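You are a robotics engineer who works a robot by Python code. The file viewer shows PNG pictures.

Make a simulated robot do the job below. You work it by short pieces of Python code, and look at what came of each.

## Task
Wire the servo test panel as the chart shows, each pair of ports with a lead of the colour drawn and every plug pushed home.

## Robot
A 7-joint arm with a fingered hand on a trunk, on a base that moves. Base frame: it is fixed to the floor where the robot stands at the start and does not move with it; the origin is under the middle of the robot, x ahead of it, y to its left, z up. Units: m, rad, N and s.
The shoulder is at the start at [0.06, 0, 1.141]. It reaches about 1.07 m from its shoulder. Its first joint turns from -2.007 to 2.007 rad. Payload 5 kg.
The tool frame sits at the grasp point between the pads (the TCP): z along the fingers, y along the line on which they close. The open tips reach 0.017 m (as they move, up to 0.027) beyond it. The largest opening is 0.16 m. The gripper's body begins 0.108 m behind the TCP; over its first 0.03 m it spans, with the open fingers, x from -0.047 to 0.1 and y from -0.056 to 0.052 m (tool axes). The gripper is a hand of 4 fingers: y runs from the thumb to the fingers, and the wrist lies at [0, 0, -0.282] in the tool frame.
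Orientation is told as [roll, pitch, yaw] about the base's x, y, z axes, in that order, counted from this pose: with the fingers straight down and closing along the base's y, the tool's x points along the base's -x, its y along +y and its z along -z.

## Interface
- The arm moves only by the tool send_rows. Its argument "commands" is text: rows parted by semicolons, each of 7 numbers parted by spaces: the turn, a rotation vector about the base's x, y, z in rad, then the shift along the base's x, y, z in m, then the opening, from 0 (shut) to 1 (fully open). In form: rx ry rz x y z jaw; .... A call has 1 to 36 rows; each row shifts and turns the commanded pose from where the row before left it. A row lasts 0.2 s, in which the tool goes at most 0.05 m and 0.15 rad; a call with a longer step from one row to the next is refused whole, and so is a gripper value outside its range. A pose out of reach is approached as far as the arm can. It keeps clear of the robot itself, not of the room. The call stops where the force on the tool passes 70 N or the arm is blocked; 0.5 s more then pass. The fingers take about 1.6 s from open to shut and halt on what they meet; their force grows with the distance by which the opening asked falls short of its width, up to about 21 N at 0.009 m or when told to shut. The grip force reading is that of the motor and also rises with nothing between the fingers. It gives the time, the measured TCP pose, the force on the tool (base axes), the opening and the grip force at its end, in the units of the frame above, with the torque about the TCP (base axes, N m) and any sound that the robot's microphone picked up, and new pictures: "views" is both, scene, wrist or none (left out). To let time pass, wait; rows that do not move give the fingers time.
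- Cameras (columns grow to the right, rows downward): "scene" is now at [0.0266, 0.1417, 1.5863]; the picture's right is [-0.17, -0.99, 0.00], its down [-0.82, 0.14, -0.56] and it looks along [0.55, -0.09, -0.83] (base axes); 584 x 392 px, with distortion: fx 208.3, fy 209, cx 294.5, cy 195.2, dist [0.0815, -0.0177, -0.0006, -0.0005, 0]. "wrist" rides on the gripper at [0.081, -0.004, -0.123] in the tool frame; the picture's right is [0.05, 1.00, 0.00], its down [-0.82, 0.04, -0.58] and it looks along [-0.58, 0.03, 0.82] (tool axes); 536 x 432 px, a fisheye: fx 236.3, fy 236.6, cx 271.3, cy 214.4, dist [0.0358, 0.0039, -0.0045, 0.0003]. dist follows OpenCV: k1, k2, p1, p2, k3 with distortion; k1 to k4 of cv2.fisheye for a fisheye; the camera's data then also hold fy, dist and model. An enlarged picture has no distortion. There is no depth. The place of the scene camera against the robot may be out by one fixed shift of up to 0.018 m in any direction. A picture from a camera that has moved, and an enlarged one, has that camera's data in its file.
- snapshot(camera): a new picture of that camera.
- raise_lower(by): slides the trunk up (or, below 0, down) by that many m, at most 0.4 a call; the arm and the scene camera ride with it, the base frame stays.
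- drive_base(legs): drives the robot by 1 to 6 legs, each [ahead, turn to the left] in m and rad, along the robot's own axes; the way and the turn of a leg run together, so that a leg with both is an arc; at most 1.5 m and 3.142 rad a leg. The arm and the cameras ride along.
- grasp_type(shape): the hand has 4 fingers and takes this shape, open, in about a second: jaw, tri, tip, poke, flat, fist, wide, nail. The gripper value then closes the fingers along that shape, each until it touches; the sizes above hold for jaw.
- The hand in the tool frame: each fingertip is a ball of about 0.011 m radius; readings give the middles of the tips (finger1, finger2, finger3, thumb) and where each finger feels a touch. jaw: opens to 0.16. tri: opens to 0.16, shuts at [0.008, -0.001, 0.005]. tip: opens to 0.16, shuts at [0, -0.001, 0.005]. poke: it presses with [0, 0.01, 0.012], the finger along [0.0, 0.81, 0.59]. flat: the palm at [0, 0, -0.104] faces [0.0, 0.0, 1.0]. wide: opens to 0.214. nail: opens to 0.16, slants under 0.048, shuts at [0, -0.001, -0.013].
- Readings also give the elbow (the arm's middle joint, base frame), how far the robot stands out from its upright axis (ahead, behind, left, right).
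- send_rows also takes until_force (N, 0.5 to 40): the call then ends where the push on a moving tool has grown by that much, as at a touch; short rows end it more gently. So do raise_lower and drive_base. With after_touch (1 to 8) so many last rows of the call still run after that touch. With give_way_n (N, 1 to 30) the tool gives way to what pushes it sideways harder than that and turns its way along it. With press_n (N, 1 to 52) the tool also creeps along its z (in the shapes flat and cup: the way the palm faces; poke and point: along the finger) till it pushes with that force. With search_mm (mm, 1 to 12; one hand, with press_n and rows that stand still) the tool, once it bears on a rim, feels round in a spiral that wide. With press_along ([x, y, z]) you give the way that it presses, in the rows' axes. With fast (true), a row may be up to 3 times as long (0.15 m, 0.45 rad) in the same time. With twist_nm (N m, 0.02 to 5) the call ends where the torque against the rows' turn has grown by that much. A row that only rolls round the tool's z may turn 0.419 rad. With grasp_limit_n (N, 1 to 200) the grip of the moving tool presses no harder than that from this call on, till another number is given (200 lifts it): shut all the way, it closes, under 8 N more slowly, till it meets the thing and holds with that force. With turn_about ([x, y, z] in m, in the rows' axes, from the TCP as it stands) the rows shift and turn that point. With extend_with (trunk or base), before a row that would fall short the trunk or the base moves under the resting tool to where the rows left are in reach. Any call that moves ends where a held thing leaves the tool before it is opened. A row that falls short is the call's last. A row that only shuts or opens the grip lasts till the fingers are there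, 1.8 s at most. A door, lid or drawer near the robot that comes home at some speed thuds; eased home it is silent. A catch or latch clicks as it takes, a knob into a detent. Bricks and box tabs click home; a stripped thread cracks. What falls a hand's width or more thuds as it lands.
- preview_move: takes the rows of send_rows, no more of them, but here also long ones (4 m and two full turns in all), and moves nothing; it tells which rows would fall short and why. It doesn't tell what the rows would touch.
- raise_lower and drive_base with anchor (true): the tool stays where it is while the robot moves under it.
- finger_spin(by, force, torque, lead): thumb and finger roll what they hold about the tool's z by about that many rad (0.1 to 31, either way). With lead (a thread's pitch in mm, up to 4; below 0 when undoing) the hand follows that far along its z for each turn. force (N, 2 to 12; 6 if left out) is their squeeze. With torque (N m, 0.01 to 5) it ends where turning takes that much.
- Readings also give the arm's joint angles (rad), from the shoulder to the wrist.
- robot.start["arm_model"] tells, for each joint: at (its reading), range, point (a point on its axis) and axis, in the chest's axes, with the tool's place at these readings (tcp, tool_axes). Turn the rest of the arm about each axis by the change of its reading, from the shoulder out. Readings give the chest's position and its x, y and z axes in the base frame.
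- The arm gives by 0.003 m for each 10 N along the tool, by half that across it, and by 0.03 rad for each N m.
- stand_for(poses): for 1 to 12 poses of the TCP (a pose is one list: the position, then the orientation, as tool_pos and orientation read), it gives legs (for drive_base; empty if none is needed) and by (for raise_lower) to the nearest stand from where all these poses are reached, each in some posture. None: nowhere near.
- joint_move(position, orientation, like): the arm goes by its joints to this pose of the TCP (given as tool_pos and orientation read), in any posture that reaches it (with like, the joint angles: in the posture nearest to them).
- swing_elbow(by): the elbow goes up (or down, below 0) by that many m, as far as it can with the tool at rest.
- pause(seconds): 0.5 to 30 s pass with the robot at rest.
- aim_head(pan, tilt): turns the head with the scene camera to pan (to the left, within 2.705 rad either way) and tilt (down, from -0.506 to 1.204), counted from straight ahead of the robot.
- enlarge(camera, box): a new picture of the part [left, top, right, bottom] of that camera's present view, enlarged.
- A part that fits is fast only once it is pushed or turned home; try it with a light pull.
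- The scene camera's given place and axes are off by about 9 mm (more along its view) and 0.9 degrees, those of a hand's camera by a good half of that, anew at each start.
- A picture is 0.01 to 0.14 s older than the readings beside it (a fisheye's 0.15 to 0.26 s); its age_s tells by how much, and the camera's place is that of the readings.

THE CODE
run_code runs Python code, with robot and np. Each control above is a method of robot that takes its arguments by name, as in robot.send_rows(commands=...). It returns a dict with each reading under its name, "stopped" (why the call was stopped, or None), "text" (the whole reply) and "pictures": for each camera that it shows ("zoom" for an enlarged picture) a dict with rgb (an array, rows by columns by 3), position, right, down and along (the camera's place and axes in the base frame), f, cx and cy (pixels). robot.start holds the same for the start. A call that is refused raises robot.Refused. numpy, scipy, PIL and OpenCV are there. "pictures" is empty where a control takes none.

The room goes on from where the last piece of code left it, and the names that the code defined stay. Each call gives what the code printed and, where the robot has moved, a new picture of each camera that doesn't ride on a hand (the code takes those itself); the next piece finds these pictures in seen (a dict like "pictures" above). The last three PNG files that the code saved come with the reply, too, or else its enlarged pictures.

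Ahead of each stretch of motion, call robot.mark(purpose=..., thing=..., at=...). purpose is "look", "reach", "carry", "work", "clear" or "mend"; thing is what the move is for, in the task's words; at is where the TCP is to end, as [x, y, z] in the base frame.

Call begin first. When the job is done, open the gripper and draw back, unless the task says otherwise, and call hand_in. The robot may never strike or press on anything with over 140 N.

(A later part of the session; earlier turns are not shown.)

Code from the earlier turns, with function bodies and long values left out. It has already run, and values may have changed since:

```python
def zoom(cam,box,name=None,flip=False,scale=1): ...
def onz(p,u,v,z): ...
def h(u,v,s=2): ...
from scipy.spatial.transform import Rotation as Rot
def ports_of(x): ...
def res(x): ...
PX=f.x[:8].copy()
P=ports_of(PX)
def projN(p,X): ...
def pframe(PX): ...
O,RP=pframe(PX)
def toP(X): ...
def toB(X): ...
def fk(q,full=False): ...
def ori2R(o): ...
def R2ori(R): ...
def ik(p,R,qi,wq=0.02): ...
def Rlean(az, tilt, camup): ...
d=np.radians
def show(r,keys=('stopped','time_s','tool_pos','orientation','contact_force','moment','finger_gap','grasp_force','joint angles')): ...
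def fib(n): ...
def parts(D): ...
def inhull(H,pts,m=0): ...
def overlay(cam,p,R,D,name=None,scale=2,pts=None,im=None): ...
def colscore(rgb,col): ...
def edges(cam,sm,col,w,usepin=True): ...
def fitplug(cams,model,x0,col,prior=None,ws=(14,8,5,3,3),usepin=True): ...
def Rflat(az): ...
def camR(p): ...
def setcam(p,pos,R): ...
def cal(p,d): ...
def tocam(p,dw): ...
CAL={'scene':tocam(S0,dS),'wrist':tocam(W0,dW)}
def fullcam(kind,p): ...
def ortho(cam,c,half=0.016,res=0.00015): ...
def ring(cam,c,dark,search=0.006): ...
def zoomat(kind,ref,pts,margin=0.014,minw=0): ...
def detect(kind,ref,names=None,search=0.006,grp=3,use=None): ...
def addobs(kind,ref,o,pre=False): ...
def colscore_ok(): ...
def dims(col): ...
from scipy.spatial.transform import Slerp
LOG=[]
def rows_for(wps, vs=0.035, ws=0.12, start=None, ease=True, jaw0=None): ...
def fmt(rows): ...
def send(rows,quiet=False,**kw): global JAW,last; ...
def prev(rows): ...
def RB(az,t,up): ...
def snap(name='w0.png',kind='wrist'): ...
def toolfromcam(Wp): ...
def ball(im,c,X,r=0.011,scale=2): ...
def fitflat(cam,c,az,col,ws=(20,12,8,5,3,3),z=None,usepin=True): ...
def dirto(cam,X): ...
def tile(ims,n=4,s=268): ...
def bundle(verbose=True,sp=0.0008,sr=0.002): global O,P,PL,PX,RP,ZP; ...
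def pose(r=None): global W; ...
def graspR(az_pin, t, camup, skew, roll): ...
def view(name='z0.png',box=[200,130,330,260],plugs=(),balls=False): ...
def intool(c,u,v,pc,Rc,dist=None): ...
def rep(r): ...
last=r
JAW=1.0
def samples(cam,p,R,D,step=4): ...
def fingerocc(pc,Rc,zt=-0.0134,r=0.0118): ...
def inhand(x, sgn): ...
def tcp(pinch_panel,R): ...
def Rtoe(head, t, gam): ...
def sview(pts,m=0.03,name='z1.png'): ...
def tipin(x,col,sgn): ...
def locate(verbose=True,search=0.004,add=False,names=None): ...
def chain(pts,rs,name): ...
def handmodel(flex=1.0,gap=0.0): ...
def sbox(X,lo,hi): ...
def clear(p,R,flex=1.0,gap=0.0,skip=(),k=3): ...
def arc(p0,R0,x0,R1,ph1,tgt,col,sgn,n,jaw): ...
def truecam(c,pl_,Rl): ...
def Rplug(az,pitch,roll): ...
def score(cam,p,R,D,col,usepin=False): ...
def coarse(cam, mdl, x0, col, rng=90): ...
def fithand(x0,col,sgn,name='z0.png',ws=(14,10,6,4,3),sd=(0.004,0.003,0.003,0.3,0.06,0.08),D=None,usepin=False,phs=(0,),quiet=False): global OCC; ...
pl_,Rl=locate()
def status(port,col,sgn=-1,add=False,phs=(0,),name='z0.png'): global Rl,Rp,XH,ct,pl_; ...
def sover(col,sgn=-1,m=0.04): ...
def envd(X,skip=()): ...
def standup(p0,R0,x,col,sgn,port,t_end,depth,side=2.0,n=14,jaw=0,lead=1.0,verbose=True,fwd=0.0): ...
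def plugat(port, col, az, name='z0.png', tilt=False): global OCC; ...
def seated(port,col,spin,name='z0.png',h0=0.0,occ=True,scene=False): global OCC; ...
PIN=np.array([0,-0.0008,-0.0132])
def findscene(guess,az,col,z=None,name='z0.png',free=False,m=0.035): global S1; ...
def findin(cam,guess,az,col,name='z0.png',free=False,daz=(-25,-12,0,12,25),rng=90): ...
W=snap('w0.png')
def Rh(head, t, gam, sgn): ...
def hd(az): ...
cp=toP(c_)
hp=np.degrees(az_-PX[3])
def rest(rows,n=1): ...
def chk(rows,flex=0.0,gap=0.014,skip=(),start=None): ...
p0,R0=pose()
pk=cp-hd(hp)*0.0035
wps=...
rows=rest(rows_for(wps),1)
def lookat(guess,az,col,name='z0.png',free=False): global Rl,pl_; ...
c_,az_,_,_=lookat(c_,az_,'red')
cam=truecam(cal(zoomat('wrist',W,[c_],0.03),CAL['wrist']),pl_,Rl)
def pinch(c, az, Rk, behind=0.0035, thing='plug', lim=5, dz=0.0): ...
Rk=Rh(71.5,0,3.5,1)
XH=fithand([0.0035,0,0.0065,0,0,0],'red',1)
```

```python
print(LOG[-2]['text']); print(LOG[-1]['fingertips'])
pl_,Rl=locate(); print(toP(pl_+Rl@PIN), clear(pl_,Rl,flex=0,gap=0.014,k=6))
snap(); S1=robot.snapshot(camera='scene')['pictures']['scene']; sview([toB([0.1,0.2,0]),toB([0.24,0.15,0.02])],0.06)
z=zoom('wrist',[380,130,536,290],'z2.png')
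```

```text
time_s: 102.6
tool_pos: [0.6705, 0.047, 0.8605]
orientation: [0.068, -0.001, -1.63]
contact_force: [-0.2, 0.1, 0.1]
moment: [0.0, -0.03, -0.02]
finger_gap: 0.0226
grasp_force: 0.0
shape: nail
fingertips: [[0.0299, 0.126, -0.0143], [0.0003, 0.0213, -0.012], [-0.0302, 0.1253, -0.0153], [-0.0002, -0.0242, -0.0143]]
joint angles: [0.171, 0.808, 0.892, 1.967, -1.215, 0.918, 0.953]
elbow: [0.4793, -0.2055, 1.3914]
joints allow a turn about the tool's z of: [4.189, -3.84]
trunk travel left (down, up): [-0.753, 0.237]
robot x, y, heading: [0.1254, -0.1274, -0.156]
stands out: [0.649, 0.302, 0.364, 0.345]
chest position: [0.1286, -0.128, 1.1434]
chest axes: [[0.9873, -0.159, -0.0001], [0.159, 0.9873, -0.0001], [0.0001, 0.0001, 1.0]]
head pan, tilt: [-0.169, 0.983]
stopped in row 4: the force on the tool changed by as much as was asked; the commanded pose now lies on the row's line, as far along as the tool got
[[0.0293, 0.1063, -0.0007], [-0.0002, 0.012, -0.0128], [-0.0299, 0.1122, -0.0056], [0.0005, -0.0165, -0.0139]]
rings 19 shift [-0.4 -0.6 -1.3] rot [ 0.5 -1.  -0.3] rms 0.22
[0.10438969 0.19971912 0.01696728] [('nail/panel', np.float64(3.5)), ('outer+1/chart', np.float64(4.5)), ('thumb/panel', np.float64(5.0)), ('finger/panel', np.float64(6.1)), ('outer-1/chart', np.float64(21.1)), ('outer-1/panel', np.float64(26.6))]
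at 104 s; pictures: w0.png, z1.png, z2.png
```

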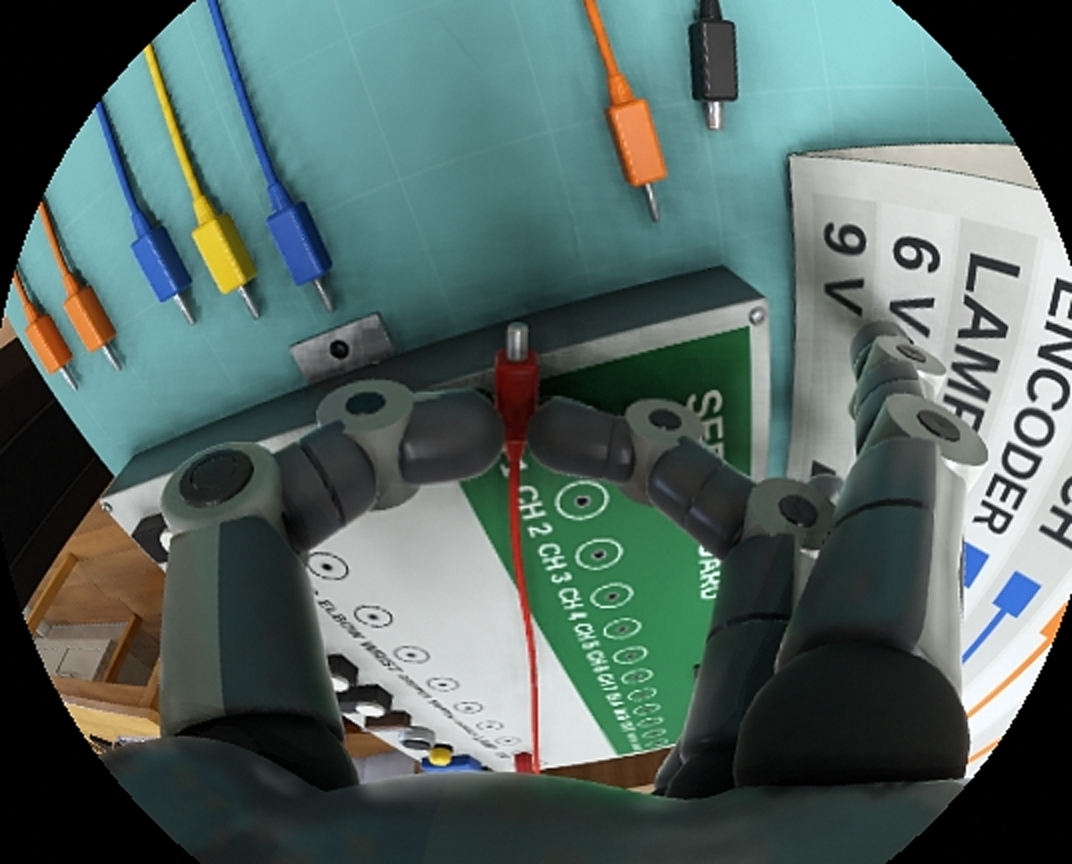

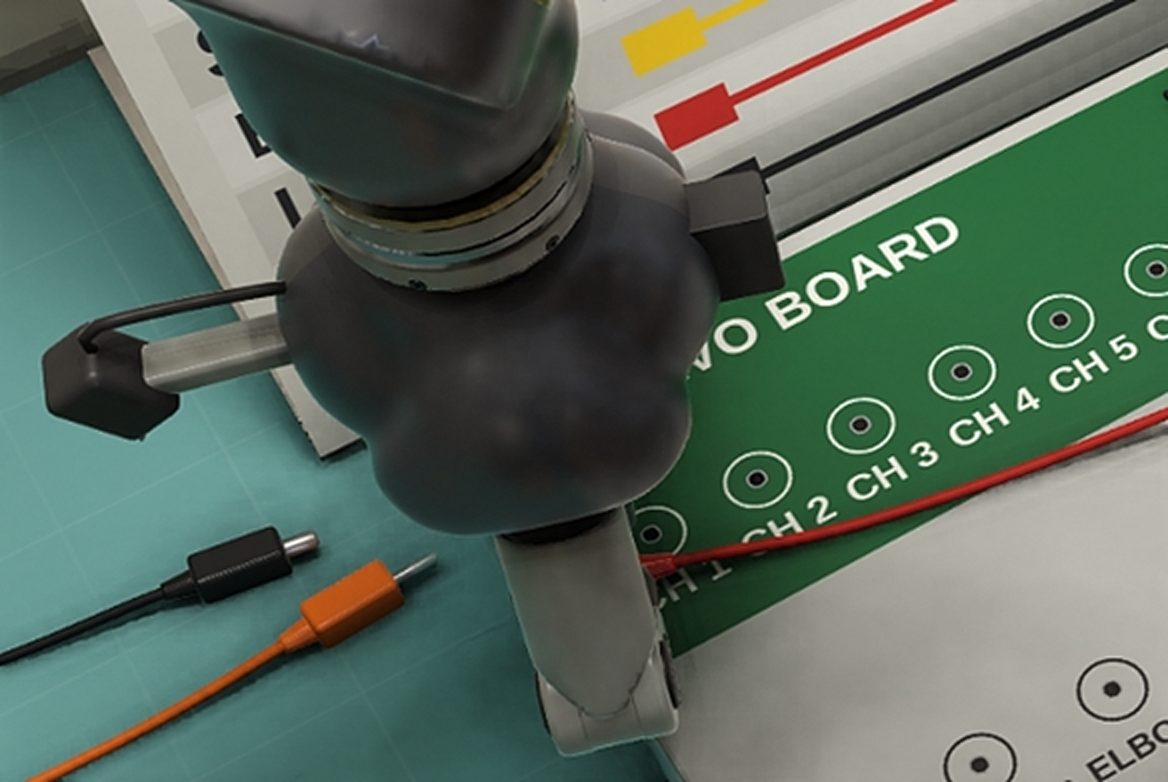

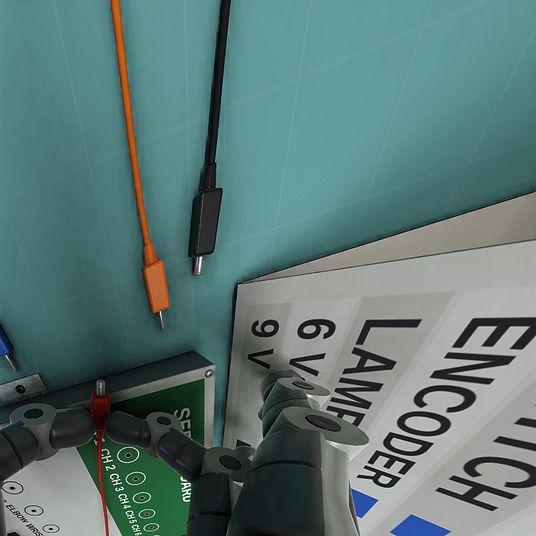

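```python
_hm0=handmodel
def handmodel(flex=1.0,gap=0.0):
    nm,X,rr=_hm0(flex,gap); ex=[];en=[]
    for sx in(-1,1):
        for dx in(-7,7):
            A=np.array((30*sx+dx,139,-12.3)); B=np.array((30*sx+dx,108.5,11.5)); ex.append((A+(B-A)*flex)/1000); en.append('outer%+d'%sx)
    return nm+en,np.r_[X,ex],np.r_[rr,[0.0005]*4]
print('now',clear(pl_,Rl,flex=0,gap=0.014,k=2))
c_,az_,_,_=(pl_+Rl@inhand(XH,1)[0]),np.arctan2(*(Rl@inhand(XH,1)[1][:,0])[1::-1]),0,0; c_[2]=O[2]+0.006; print(toP(c_),np.degrees(az_-PX[3]))
cp=toP(c_)
for head in(50,55,60):
    R=Rh(head,0,3.5,1); pk=cp-hd(72)*0.0035; pk[2]=0.0122; print(head,[c for c in clear(tcp(pk,R),R,flex=0,gap=0.008,k=12) if 'chart' in c[0]])
for u in (0.102,0.105,0.108):
    for head in(80,85,90):
        R=Rh(head,0,6,1)
        print('turn',u,head,[(a,float(b)) for a,b in clear(tcp([u,0.224,0.001],R),R,flex=1,k=12) if 'outer' in a][:2],[(a,float(b)) for a,b in clear(tcp([u,0.224,0.001],R),R,flex=0.6,k=12) if 'outer' in a][:2])
Rk=Rh(52,0,3.5,1); pc,Rc=pose(); off=pc-pl_; Rk_=Rc@Rl.T@Rk; t=tcp(pk,Rk)+off
robot.mark(purpose='mend',thing='second plug of the red lead',at=list(t))
rows=rows_for([(np.r_[t[:2],pc[2]+0.001],Rk_,0.11)],ease=False,ws=0.1,jaw0=0.08); rows=np.r_[rows,[[0,0,0,0,0,(t[2]-pc[2]-0.001)/3,0.11]]*3]
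send(rest(rows,1),grasp_limit_n=5)
pl_,Rl=locate(); print(toP(pl_+Rl@PIN)); view(box=[200,130,330,260])
```

```text
now [('outer+1/chart', np.float64(-0.3)), ('nail/panel', np.float64(3.5))]
[0.10538892 0.20267892 0.006     ] 72.47002802426259
50 [('outer+1/chart', np.float64(8.8)), ('outer-1/chart', np.float64(42.3))]
55 [('outer+1/chart', np.float64(4.6)), ('outer-1/chart', np.float64(34.5))]
60 [('outer+1/chart', np.float64(1.3)), ('outer-1/chart', np.float64(27.4))]
turn 0.102 80 [('outer-1/panel', -6.6), ('outer+1/chart', 7.8)] [('outer+1/chart', 3.6), ('outer-1/panel', 5.5)]
turn 0.102 85 [('outer-1/panel', -3.0), ('outer+1/chart', 10.3)] [('outer+1/chart', 6.0), ('outer-1/panel', 8.8)]
turn 0.102 90 [('outer-1/panel', -0.0), ('outer-1/chart', 11.9)] [('outer+1/chart', 7.5), ('outer-1/chart', 7.5)]
turn 0.105 80 [('outer-1/panel', -3.6), ('outer+1/chart', 5.2)] [('outer+1/chart', 1.0), ('outer-1/panel', 8.1)]
turn 0.105 85 [('outer-1/panel', 0.0), ('outer+1/chart', 7.9)] [('outer+1/chart', 3.6), ('outer-1/chart', 7.1)]
turn 0.105 90 [('outer-1/panel', 2.6), ('outer+1/chart', 9.3)] [('outer+1/chart', 4.9), ('outer-1/chart', 4.9)]
turn 0.108 80 [('outer-1/panel', -0.7), ('outer+1/chart', 2.6)] [('outer+1/chart', -1.6), ('outer-1/chart', 7.4)]
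turn 0.108 85 [('outer-1/panel', 2.7), ('outer+1/chart', 5.3)] [('outer+1/chart', 1.0), ('outer-1/chart', 4.5)]
turn 0.108 90 [('outer-1/panel', 5.2), ('outer+1/chart', 6.7)] [('outer-1/chart', 2.3), ('outer+1/chart', 2.3)]
stop:  | t 106.5 TCP [ 0.1054  0.1979 -0.0019] F [-1.9 -0.   3.4] M [0.04 0.05 0.05] gap 0.0172 grip 0.0 q [ 0.12  0.8   0.83  1.95 -1.16  0.91  1.25]
   touch: [-, -, -, [0.0008, -0.022, -0.0019]]
rings 13 shift [-0.7 -0.5  0.7] rot [-0.7 -0.7 -0.2] rms 0.2
[0.10499503 0.19897049 0.01113549]
at 107 s; pictures: scene, z0.png
```

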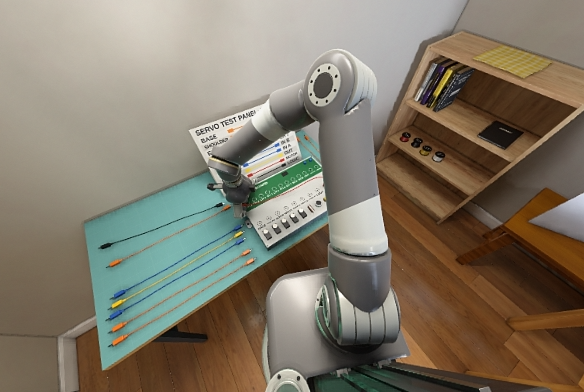

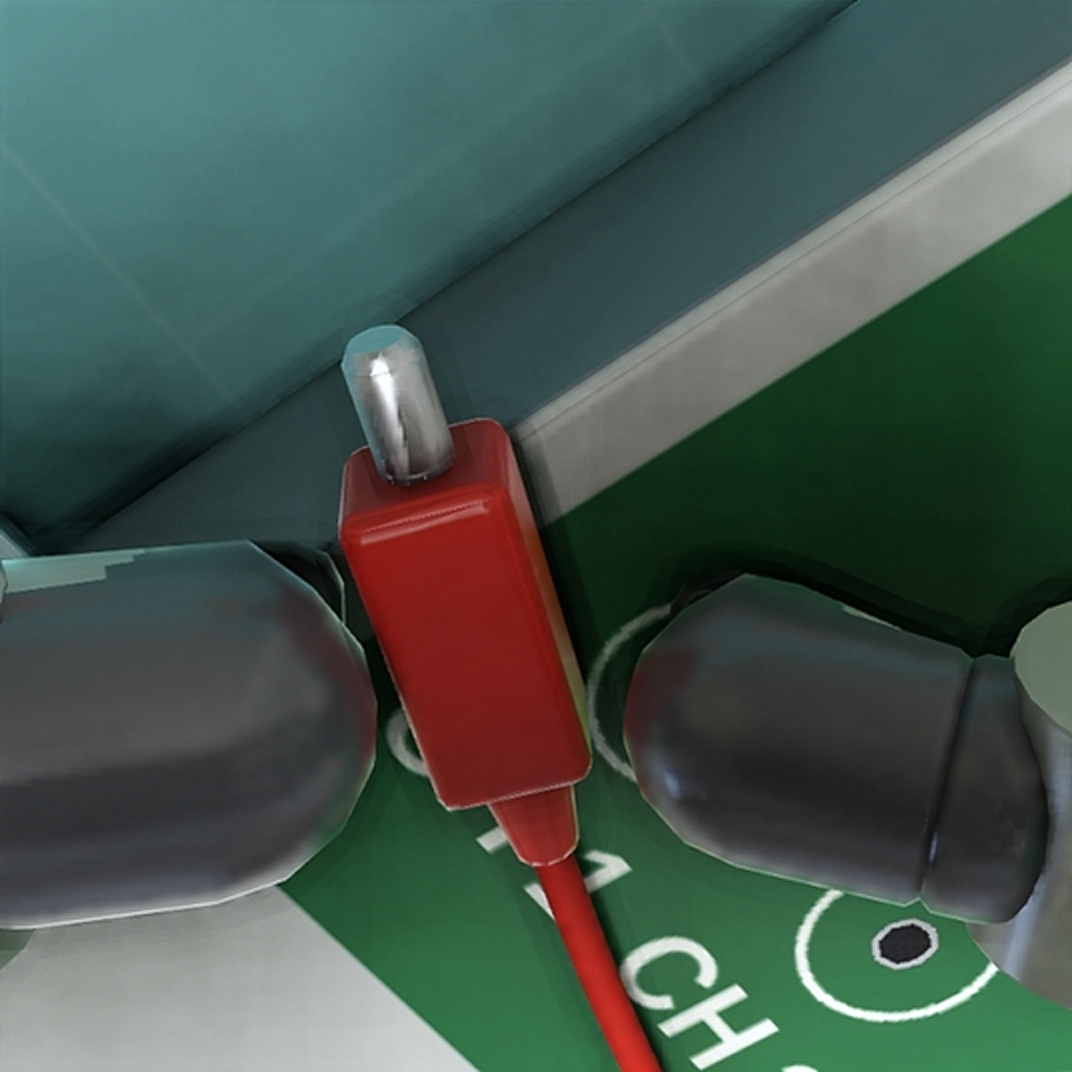

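```python
robot.mark(purpose='reach',thing='second plug of the red lead',at=list(pose()[0]))
send([[0,0,0,0,0,0,0]],grasp_limit_n=6,press_n=3); print(last['fingertips'])
XH=fithand([0.0035,0,0.0055,0,0,0],'red',1,sd=(0.004,0.003,0.003,0.3,0.15,0.08))
```

```text
stop:  | t 107.6 TCP [ 0.1058  0.198  -0.0022] F [-0.1  0.5 -0.5] M [ 0.04 -0.02  0.  ] gap 0.0101 grip 6.1 q [ 0.12  0.8   0.83  1.95 -1.16  0.91  1.25]
   touch: [-, [-0.0004, 0.0045, -0.0129], -, [0.0012, -0.0078, -0.0133]]
[[0.0303, 0.1119, -0.0059], [-0.0003, 0.0137, -0.0122], [-0.0299, 0.1143, -0.0063], [0.0, -0.0176, -0.015]]
in hand: behind 4.3 side 0.3 off 2.4 mm; pivot -9.0 yaw 5.6 roll 4.8 deg; n=96 score=63
at 108 s; pictures: scene, z0.png
```

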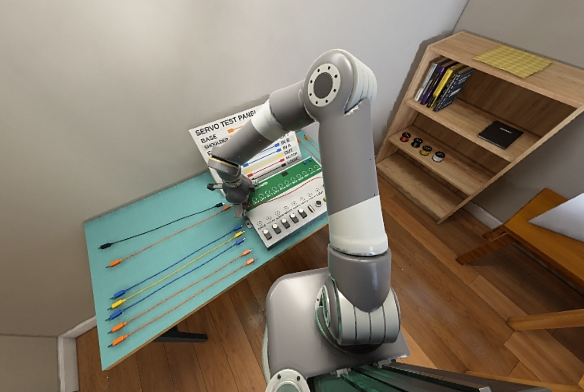

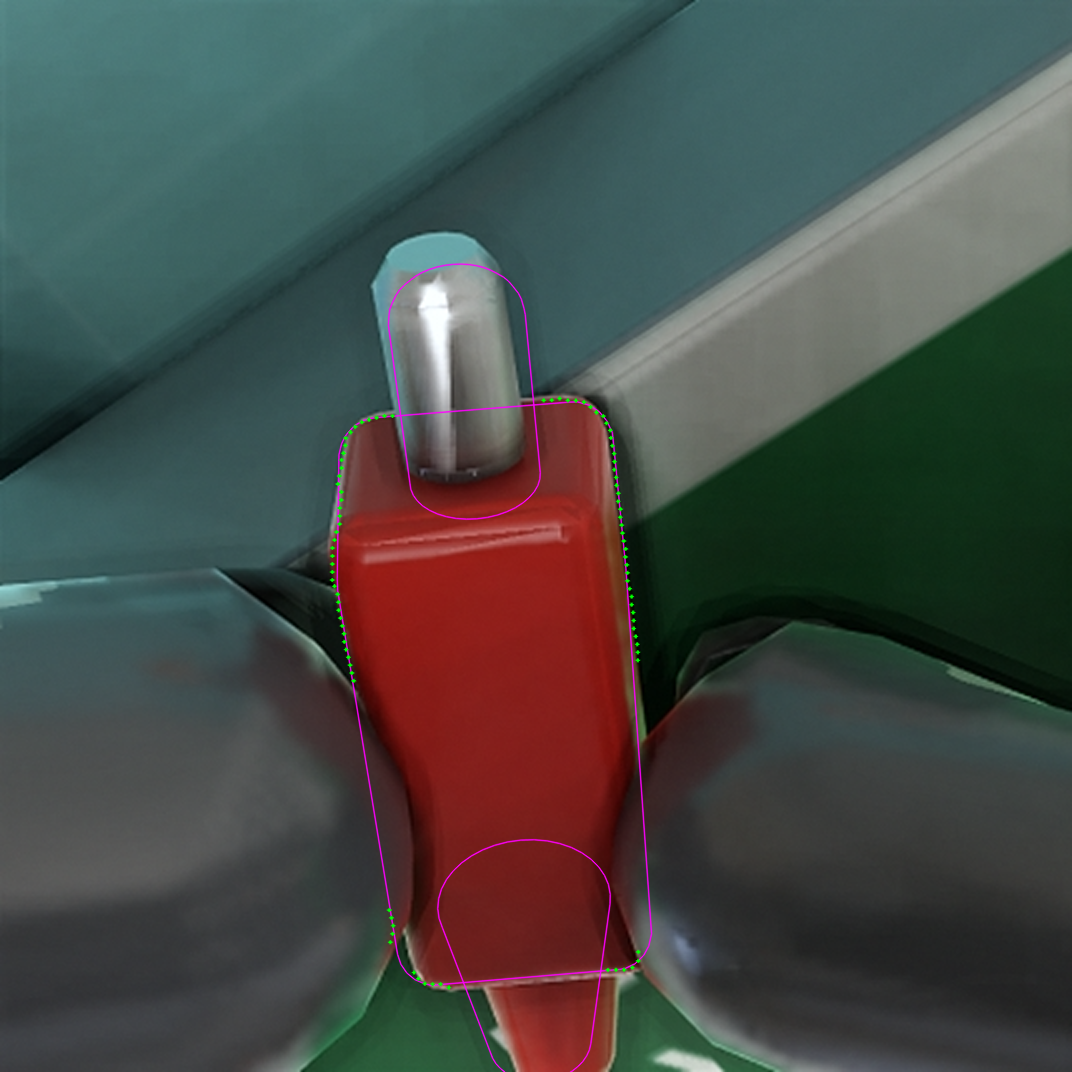

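```python
EV=0.2103
pl_,Rl=locate(); pc,Rc=pose(); off=pc-pl_
Rt=Rh(90,0,8,1); t=tcp([0.103,EV+0.0135,0.016],Rt)+off
wps=[(pc+[0,0,0.006],None,0),(t,Rc@Rl.T@Rt,0)]
rows=rest(rows_for(wps,vs=0.012),2); chk(rows,flex=0.4,gap=0)
robot.mark(purpose='carry',thing='second plug of the red lead',at=list(t))
send(rows,grasp_limit_n=6); print(last['fingertips'])
XH=fithand([0.004,0,0.005,0,0,0],'red',1,sd=(0.004,0.003,0.003,0.3,0.15,0.08),usepin=False); pl_,Rl=locate(); print(toP(pl_+Rl@PIN))
```

```text
rings 12 shift [-1.  -0.3  0.7] rot [-0.2 -0.4  0.6] rms 0.34
n 11 clear [('nail/panel', 1.6), ('nail/panel', 1.9), ('nail/panel', 2.3)] end nail/panel 7.8
stop:  | t 110.0 TCP [0.1055 0.2225 0.0027] F [-0.7 -0.9  0.7] M [ 0.01 -0.01 -0.03] gap 0.0081 grip 6.2 q [ 0.15  0.78  0.9   2.02 -1.27  0.82  0.78]
   mean force: [-0.21, -0.83, 0.04] | touch: [-, [0.0001, 0.0059, -0.0113], -, [0.0004, -0.0064, -0.0133]]
[[0.0304, 0.0997, 0.0031], [0.0001, 0.0128, -0.0128], [-0.0303, 0.0948, 0.004], [0.0, -0.0172, -0.015]]
in hand: behind 1.3 side -0.6 off 5.3 mm; pivot 3.8 yaw 0.8 roll 3.5 deg; n=95 score=80
rings 17 shift [ 1.2 -0.2 -0.8] rot [ 0.9 -2.5  2.1] rms 0.23
[0.10217412 0.22324888 0.01554298]
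at 110 s; pictures: scene, z0.png
```

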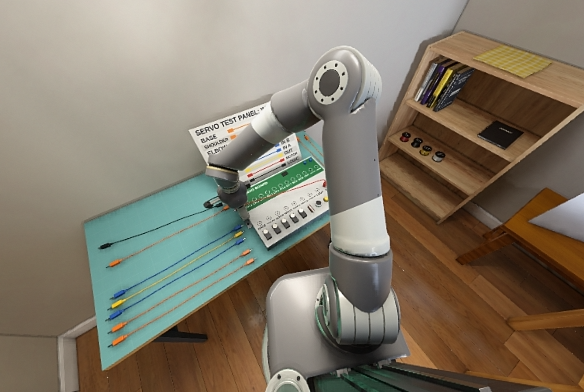

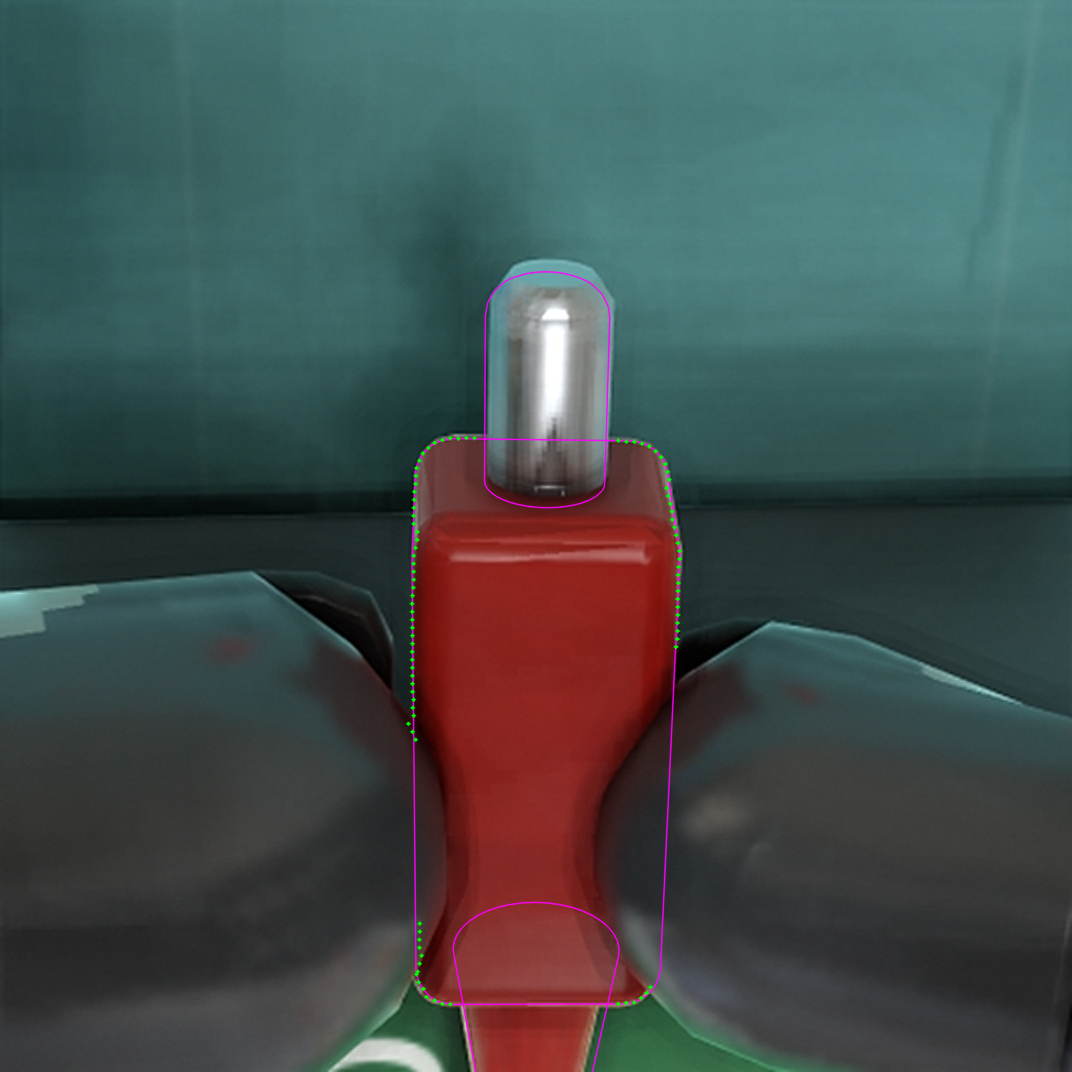

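```python
pp=toP(pl_+Rl@PIN); tgt=np.array([0.1035,EV+0.0148,-0.004]); dv=tgt-pp
rows=[np.r_[0,0,0,RP@np.array([dv[0],dv[1],-0.004]),0]]+[np.r_[0,0,0,RP@np.array([0,0,(dv[2]+0.004)/5]),0]]*5
rows=rest(np.array(rows),2); chk(rows,flex=1,gap=0,start=(pl_,Rl))
robot.mark(purpose='work',thing='second plug of the red lead',at=list(pose()[0]+RP@dv))
send(rows,grasp_limit_n=6,until_force=7); print(last['fingertips'])
XH=fithand([0.002,0,0.004,d(42),0,0],'red',1,phs=(-15,0,15),usepin=False); pl_,Rl=locate(); print(toP(pl_+Rl@PIN))
S1=robot.snapshot(camera='scene')['pictures']['scene']; sover('red',1)
```

```text
n 8 clear [('outer-1/panel', 0.0), ('outer-1/panel', 1.5), ('outer-1/panel', 2.3)] end outer-1/panel 0.0
stop:  | t 111.8 TCP [ 0.1061  0.2261 -0.016 ] F [0.3 1.1 2.7] M [-0.05  0.01  0.01] gap 0.0061 grip 5.8 q [ 0.12  0.82  0.87  2.02 -1.32  0.8   0.83]
   mean force: [-0.45, 1.36, 2.69] | touch: [-, [0.0003, 0.0057, -0.0111], -, [-0.0003, -0.0061, -0.014]]
[[0.0304, 0.0941, 0.0051], [0.0004, 0.0129, -0.0119], [-0.0298, 0.0941, 0.0032], [0.0002, -0.0166, -0.0144]]
in hand: behind 1.2 side -1.3 off 5.4 mm; pivot 45.5 yaw 3.8 roll 1.2 deg; n=76 score=69
rings 13 shift [-0.6 -0.4 -0.8] rot [-0.2 -2.   0.2] rms 0.22
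[ 0.10276853  0.22637261 -0.00278765]
at 112 s; pictures: scene, z0.png, z1.png
```

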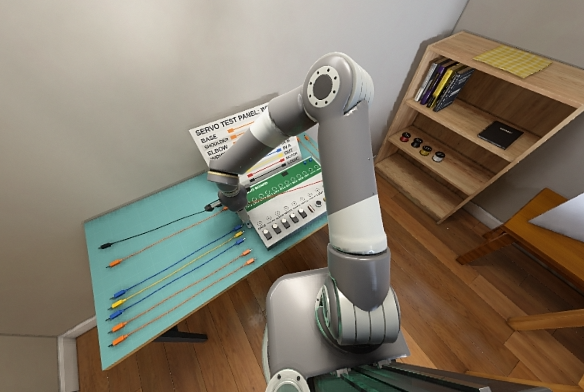

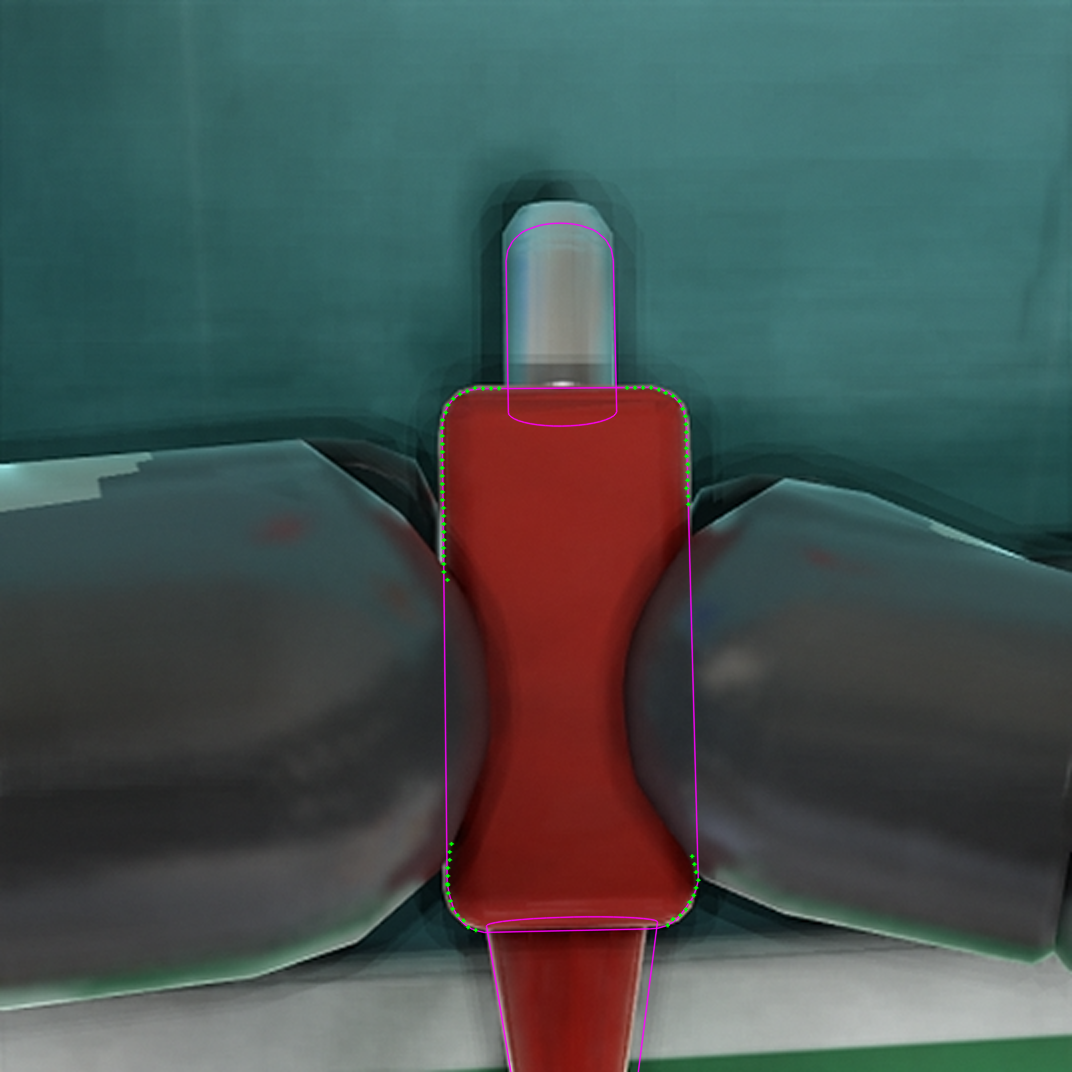

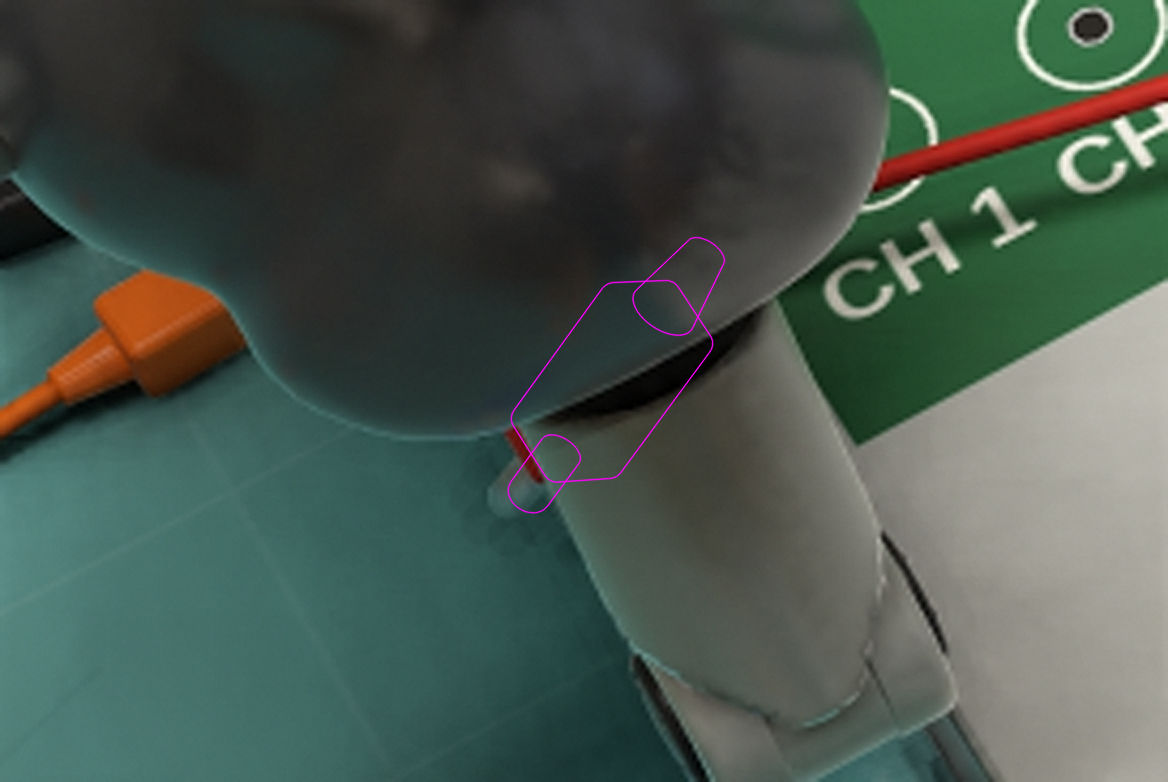

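```python
XH[3]=d(39); XH[2]=0.0048; XH[0]=0.002; XH[1]=-0.0005; XH[4]=d(1.5)
def hoverpose(port,R,x,col,sgn,hgt=0.008): return P[port]+[0,0,hgt]-R@tipin(x,col,sgn)[0]
Rv=Rh(103,24,6,1); pv=hoverpose('MOTOR',Rv,XH,'red',1)
for fl in(0.6,1): print(clear(pv,Rv,flex=fl,k=4),clear(pv-[0,0,0.008],Rv,flex=fl,k=4))
pc,Rc=pose()
wps=[(pc+RP@np.array([0,0,0.022]),None,0),(toB([0.095,0.19,0.05]),None,0),(toB([0.075,0.02,0.15]),None,0),(toB([0.04,-0.20,0.19]),Rh(90,8,8,1),0),(toB([-0.02,-0.36,0.14]),Rh(85,14,8,1),0),(toB([0.05,-0.27,0.08]),Rh(95,20,8,1),0),(pv+RP@np.array([-0.012,-0.02,0.02]),Rv,0),(pv,Rv,0)]
rows=rest(rows_for(wps,vs=0.033),2); chk(rows,flex=1,gap=0); prev(rows)
```

```text
[('outer+1/chart', np.float64(12.2)), ('nail/panel', np.float64(13.9)), ('outer-1/chart', np.float64(15.6)), ('finger/parts', np.float64(16.5))] [('nail/panel', np.float64(5.9)), ('outer+1/chart', np.float64(8.2)), ('thumb/panel', np.float64(9.2)), ('finger/parts', np.float64(9.3))]
[('outer+1/panel', np.float64(11.0)), ('nail/panel', np.float64(13.9)), ('outer+1/chart', np.float64(16.0)), ('finger/parts', np.float64(16.5))] [('nail/panel', np.float64(5.9)), ('outer+1/panel', np.float64(7.4)), ('thumb/panel', np.float64(9.2)), ('finger/parts', np.float64(9.3))]
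n 33 clear [('outer-1/panel', 5.1), ('outer+1/panel', 11.0), ('outer+1/panel', 13.5)] end outer+1/panel 11.0
every row is in reach
fingertips at the last pose, as now bent (base frame): [[0.848, -0.23, 0.867], [0.784, -0.288, 0.886], [0.873, -0.279, 0.892], [0.758, -0.301, 0.885]]
at 112 s; pictures: scene
```

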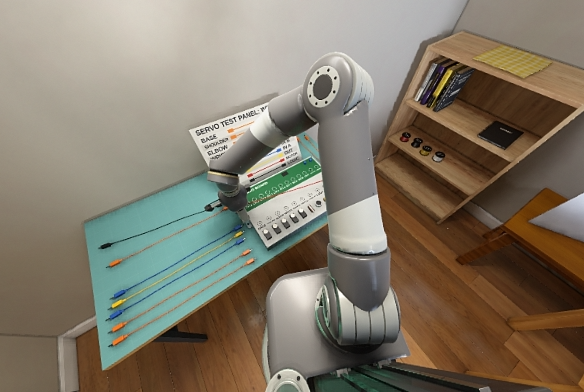

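```python
robot.mark(purpose='carry',thing='second plug of the red lead',at=list(pv))
send(rows,grasp_limit_n=7); print(last['fingertips'])
status('MOTOR','red',1,phs=(-8,0,8))
S1=robot.snapshot(camera='scene')['pictures']['scene']; sover('red',1); sview([toB([-0.13,-0.35,0]),toB([0.25,0.05,0]),toB([-0.13,0.05,0]),toB([0.25,-0.35,0])],0.01,'z2.png')
```

```text
stop:  | t 118.5 TCP [ 0.1164 -0.1609  0.0173] F [ 0.7 -0.2  0. ] M [-0.01  0.02 -0.04] gap 0.0053 grip 6.8 q [ 0.61  0.81  0.79  1.91 -1.68  0.9   0.23]
   mean force: [0.24, -0.05, 0.07] | touch: [-, [0.0011, 0.0063, -0.0101], -, [0.0001, -0.0052, -0.0133]]
[[0.0304, 0.0941, 0.0051], [-0.0003, 0.0122, -0.0109], [-0.0298, 0.0941, 0.0032], [0.0002, -0.0166, -0.0144]]
in hand: behind 0.6 side -1.6 off 5.5 mm; pivot 25.3 yaw 3.3 roll 3.6 deg; n=73 score=60
rings 5 shift [-0.9 -0.4 -0.7] rot [-0.2 -0.3 -2. ] rms 0.27
tip centre - hole (mm) [-1.23  2.38  9.03] axis [-0.124  0.641 -0.758] off vertical 40.7 [('outer+1/panel', np.float64(9.9)), ('nail/panel', np.float64(12.4)), ('finger/parts', np.float64(15.4))]
at 119 s; pictures: scene, z0.png, z1.png, z2.png
```

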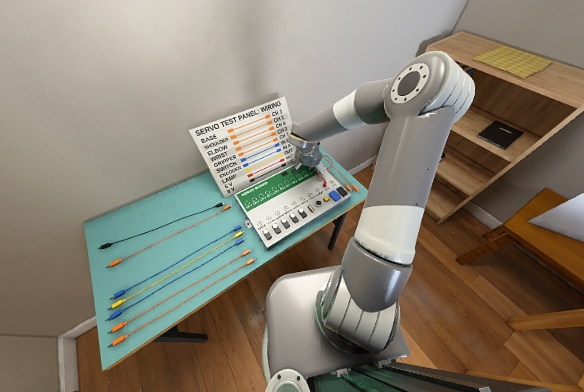

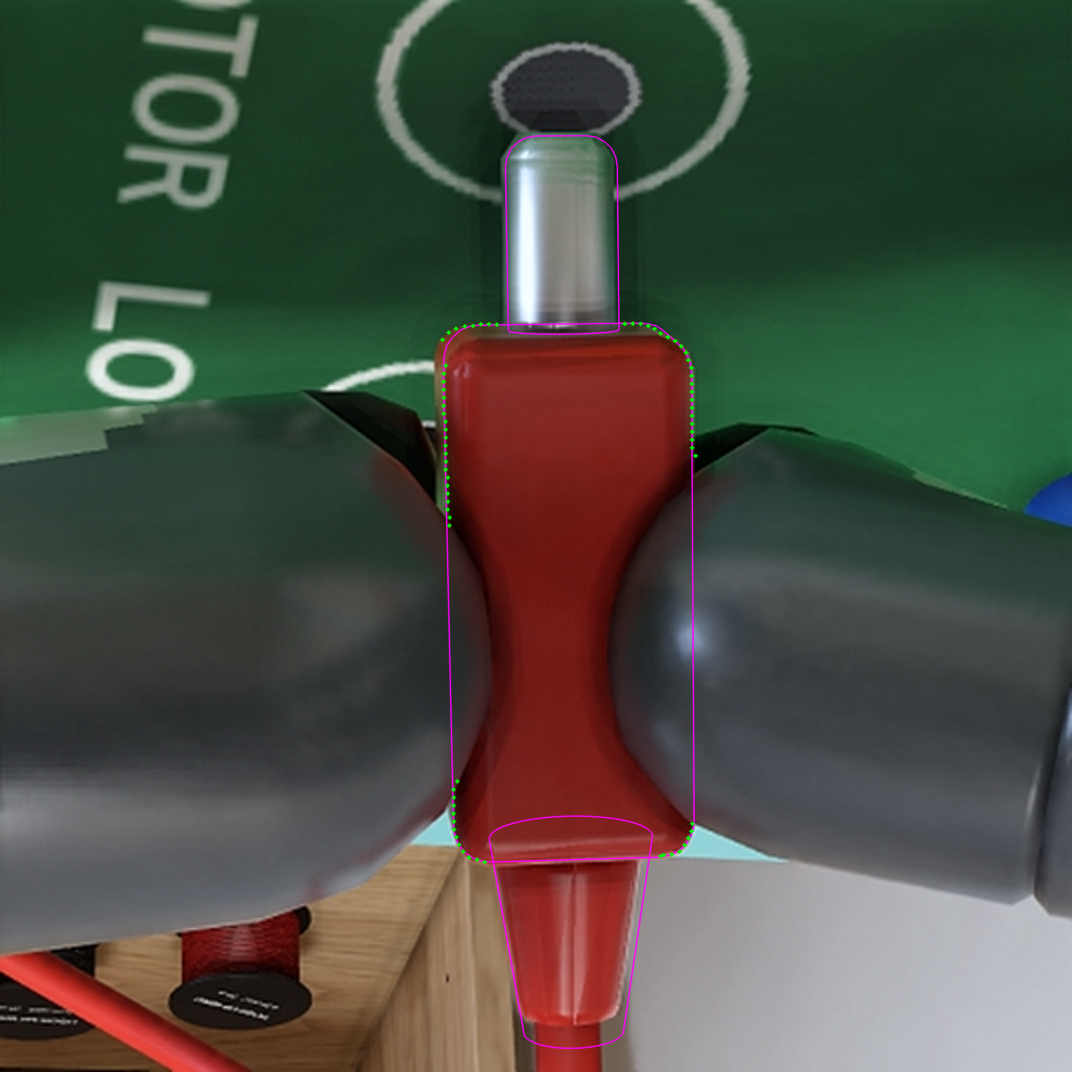

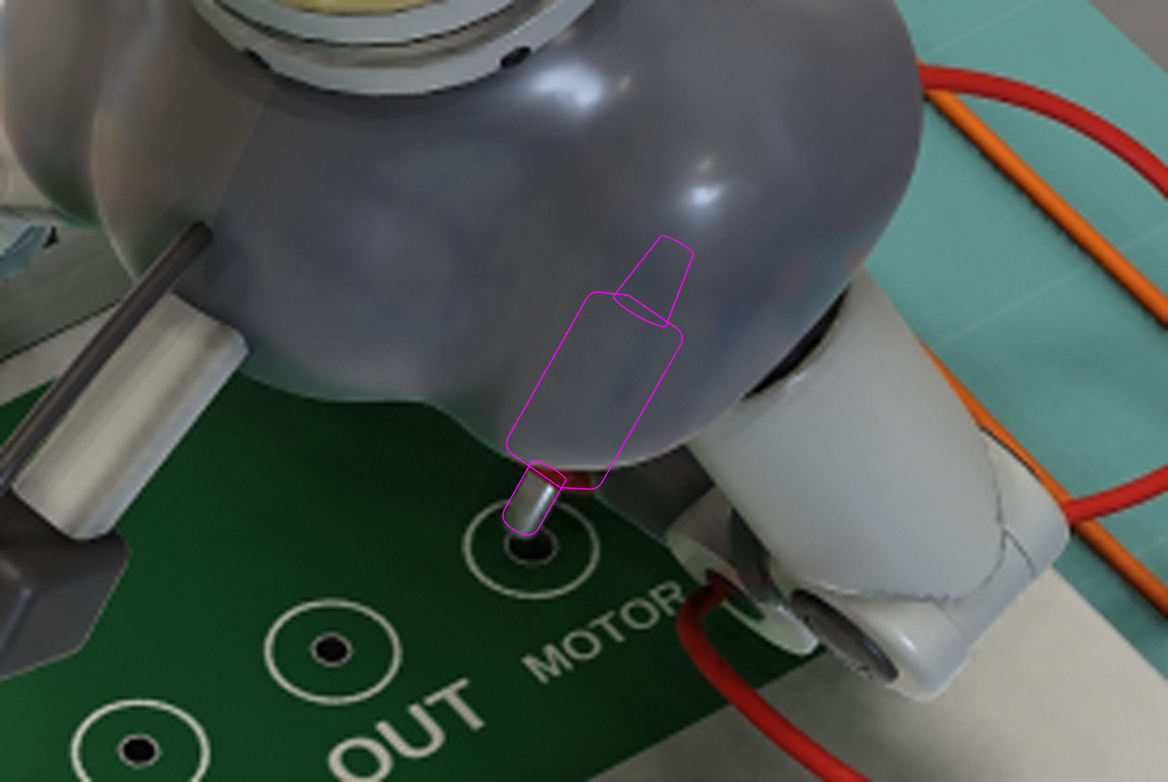

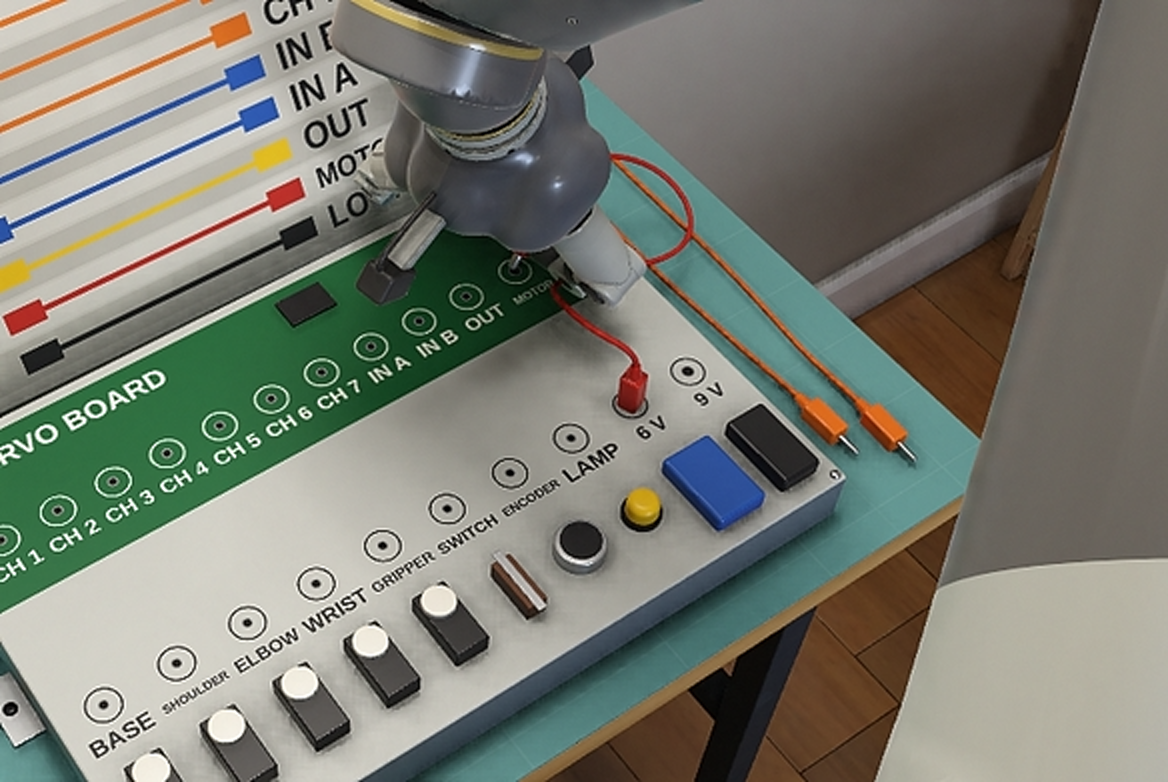

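```python
def totip(port,col,sgn,Rt=None,hgt=0.004,back=0.0,vs=0.006,ws=0.07,jaw=0):
    # rows that bring the pin's tip over the port, from the true pose pl_,Rl
    Rt=Rl if Rt is None else Rt; ct=tipin(XH,col,sgn)[0]; c0=pl_+Rl@ct; hv=Rt[:,0]*sgn*[1,1,0]; hv/=np.linalg.norm(hv); c1=P[port]+[0,0,hgt]-hv*back
    n=max(1,int(np.ceil(max(np.linalg.norm(c1-c0)/vs,Rot.from_matrix(Rt@Rl.T).magnitude()/ws)))); sl=Slerp([0,1],Rot.from_matrix(np.array([Rl,Rt]))); s=np.linspace(0,1,n+1); Q=sl(s)
    lat=np.minimum(1,s*1.5)[:,None]; C=c0+(c1-c0)*np.c_[lat,lat,s]; ps=C-Q.apply(ct)
    return np.c_[(Q[1:]*Q[:-1].inv()).as_rotvec(),np.diff(ps,axis=0),np.full(n,jaw)]
Rv=Rh(103,35,7,1); rows=rest(totip('MOTOR','red',1,Rv,0.004),2); chk(rows,flex=1,gap=0,start=(pl_,Rl))
robot.mark(purpose='carry',thing='second plug of the red lead',at=list(hoverpose('MOTOR',Rv,XH,'red',1,0.0)))
send(rows,grasp_limit_n=6)
status('MOTOR','red',1); S1=robot.snapshot(camera='scene')['pictures']['scene']; sover('red',1,0.025)
```

```text
n 5 clear [('nail/panel', 8.4), ('outer+1/panel', 9.7), ('outer+1/panel', 9.8)] end nail/panel 8.4
stop:  | t 119.6 TCP [ 0.1178 -0.162   0.0118] F [ 0.2 -0.1  0. ] M [ 0.02 -0.01  0.02] gap 0.0052 grip 5.7 q [ 0.47  0.79  0.68  1.99 -1.97  0.97  0.56]
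   mean force: [0.18, -0.07, -0.04] | touch: [-, [0.0005, 0.0059, -0.0093], -, [0.0, -0.0051, -0.0125]]
in hand: behind 0.7 side -1.5 off 5.8 mm; pivot 29.1 yaw 3.3 roll 3.3 deg; n=69 score=57
rings 5 shift [ 0.3 -0.  -0.2] rot [ 0.5 -0.9 -1.3] rms 0.18
tip centre - hole (mm) [ 1.55 -1.71  2.85] axis [-0.047  0.443 -0.895] off vertical 26.4 [('nail/panel', np.float64(7.7)), ('outer+1/panel', np.float64(9.4)), ('outer+1/chart', np.float64(9.6))]
Traceback (most recent call last):
  File "code84", line 10, in <module>
    status('MOTOR','red',1); S1=robot.snapshot(camera='scene')['pictures']['scene']; sover('red',1,0.025)
                                                                                     ~~~~~^^^^^^^^^^^^^^^
  File "code57", line 13, in sover
    sc=sview([pl_+Rl@PIN],m); p_,R_=inhand(XH,sgn); overlay(sc,pl_+Rl@p_,Rl@R_,dims(col),name='z1.png')
  File "code34", line 12, in sview
    z=zoomat('scene',S1,pts,m); save(cv2.resize(z['rgb'],None,fx=2,fy=2,interpolation=cv2.INTER_CUBIC),name); return cal(z,CAL['scene'])
                                                ~^^^^^^^
TypeError: 'NoneType' object is not subscriptable
at 120 s; pictures: scene, z0.png
```

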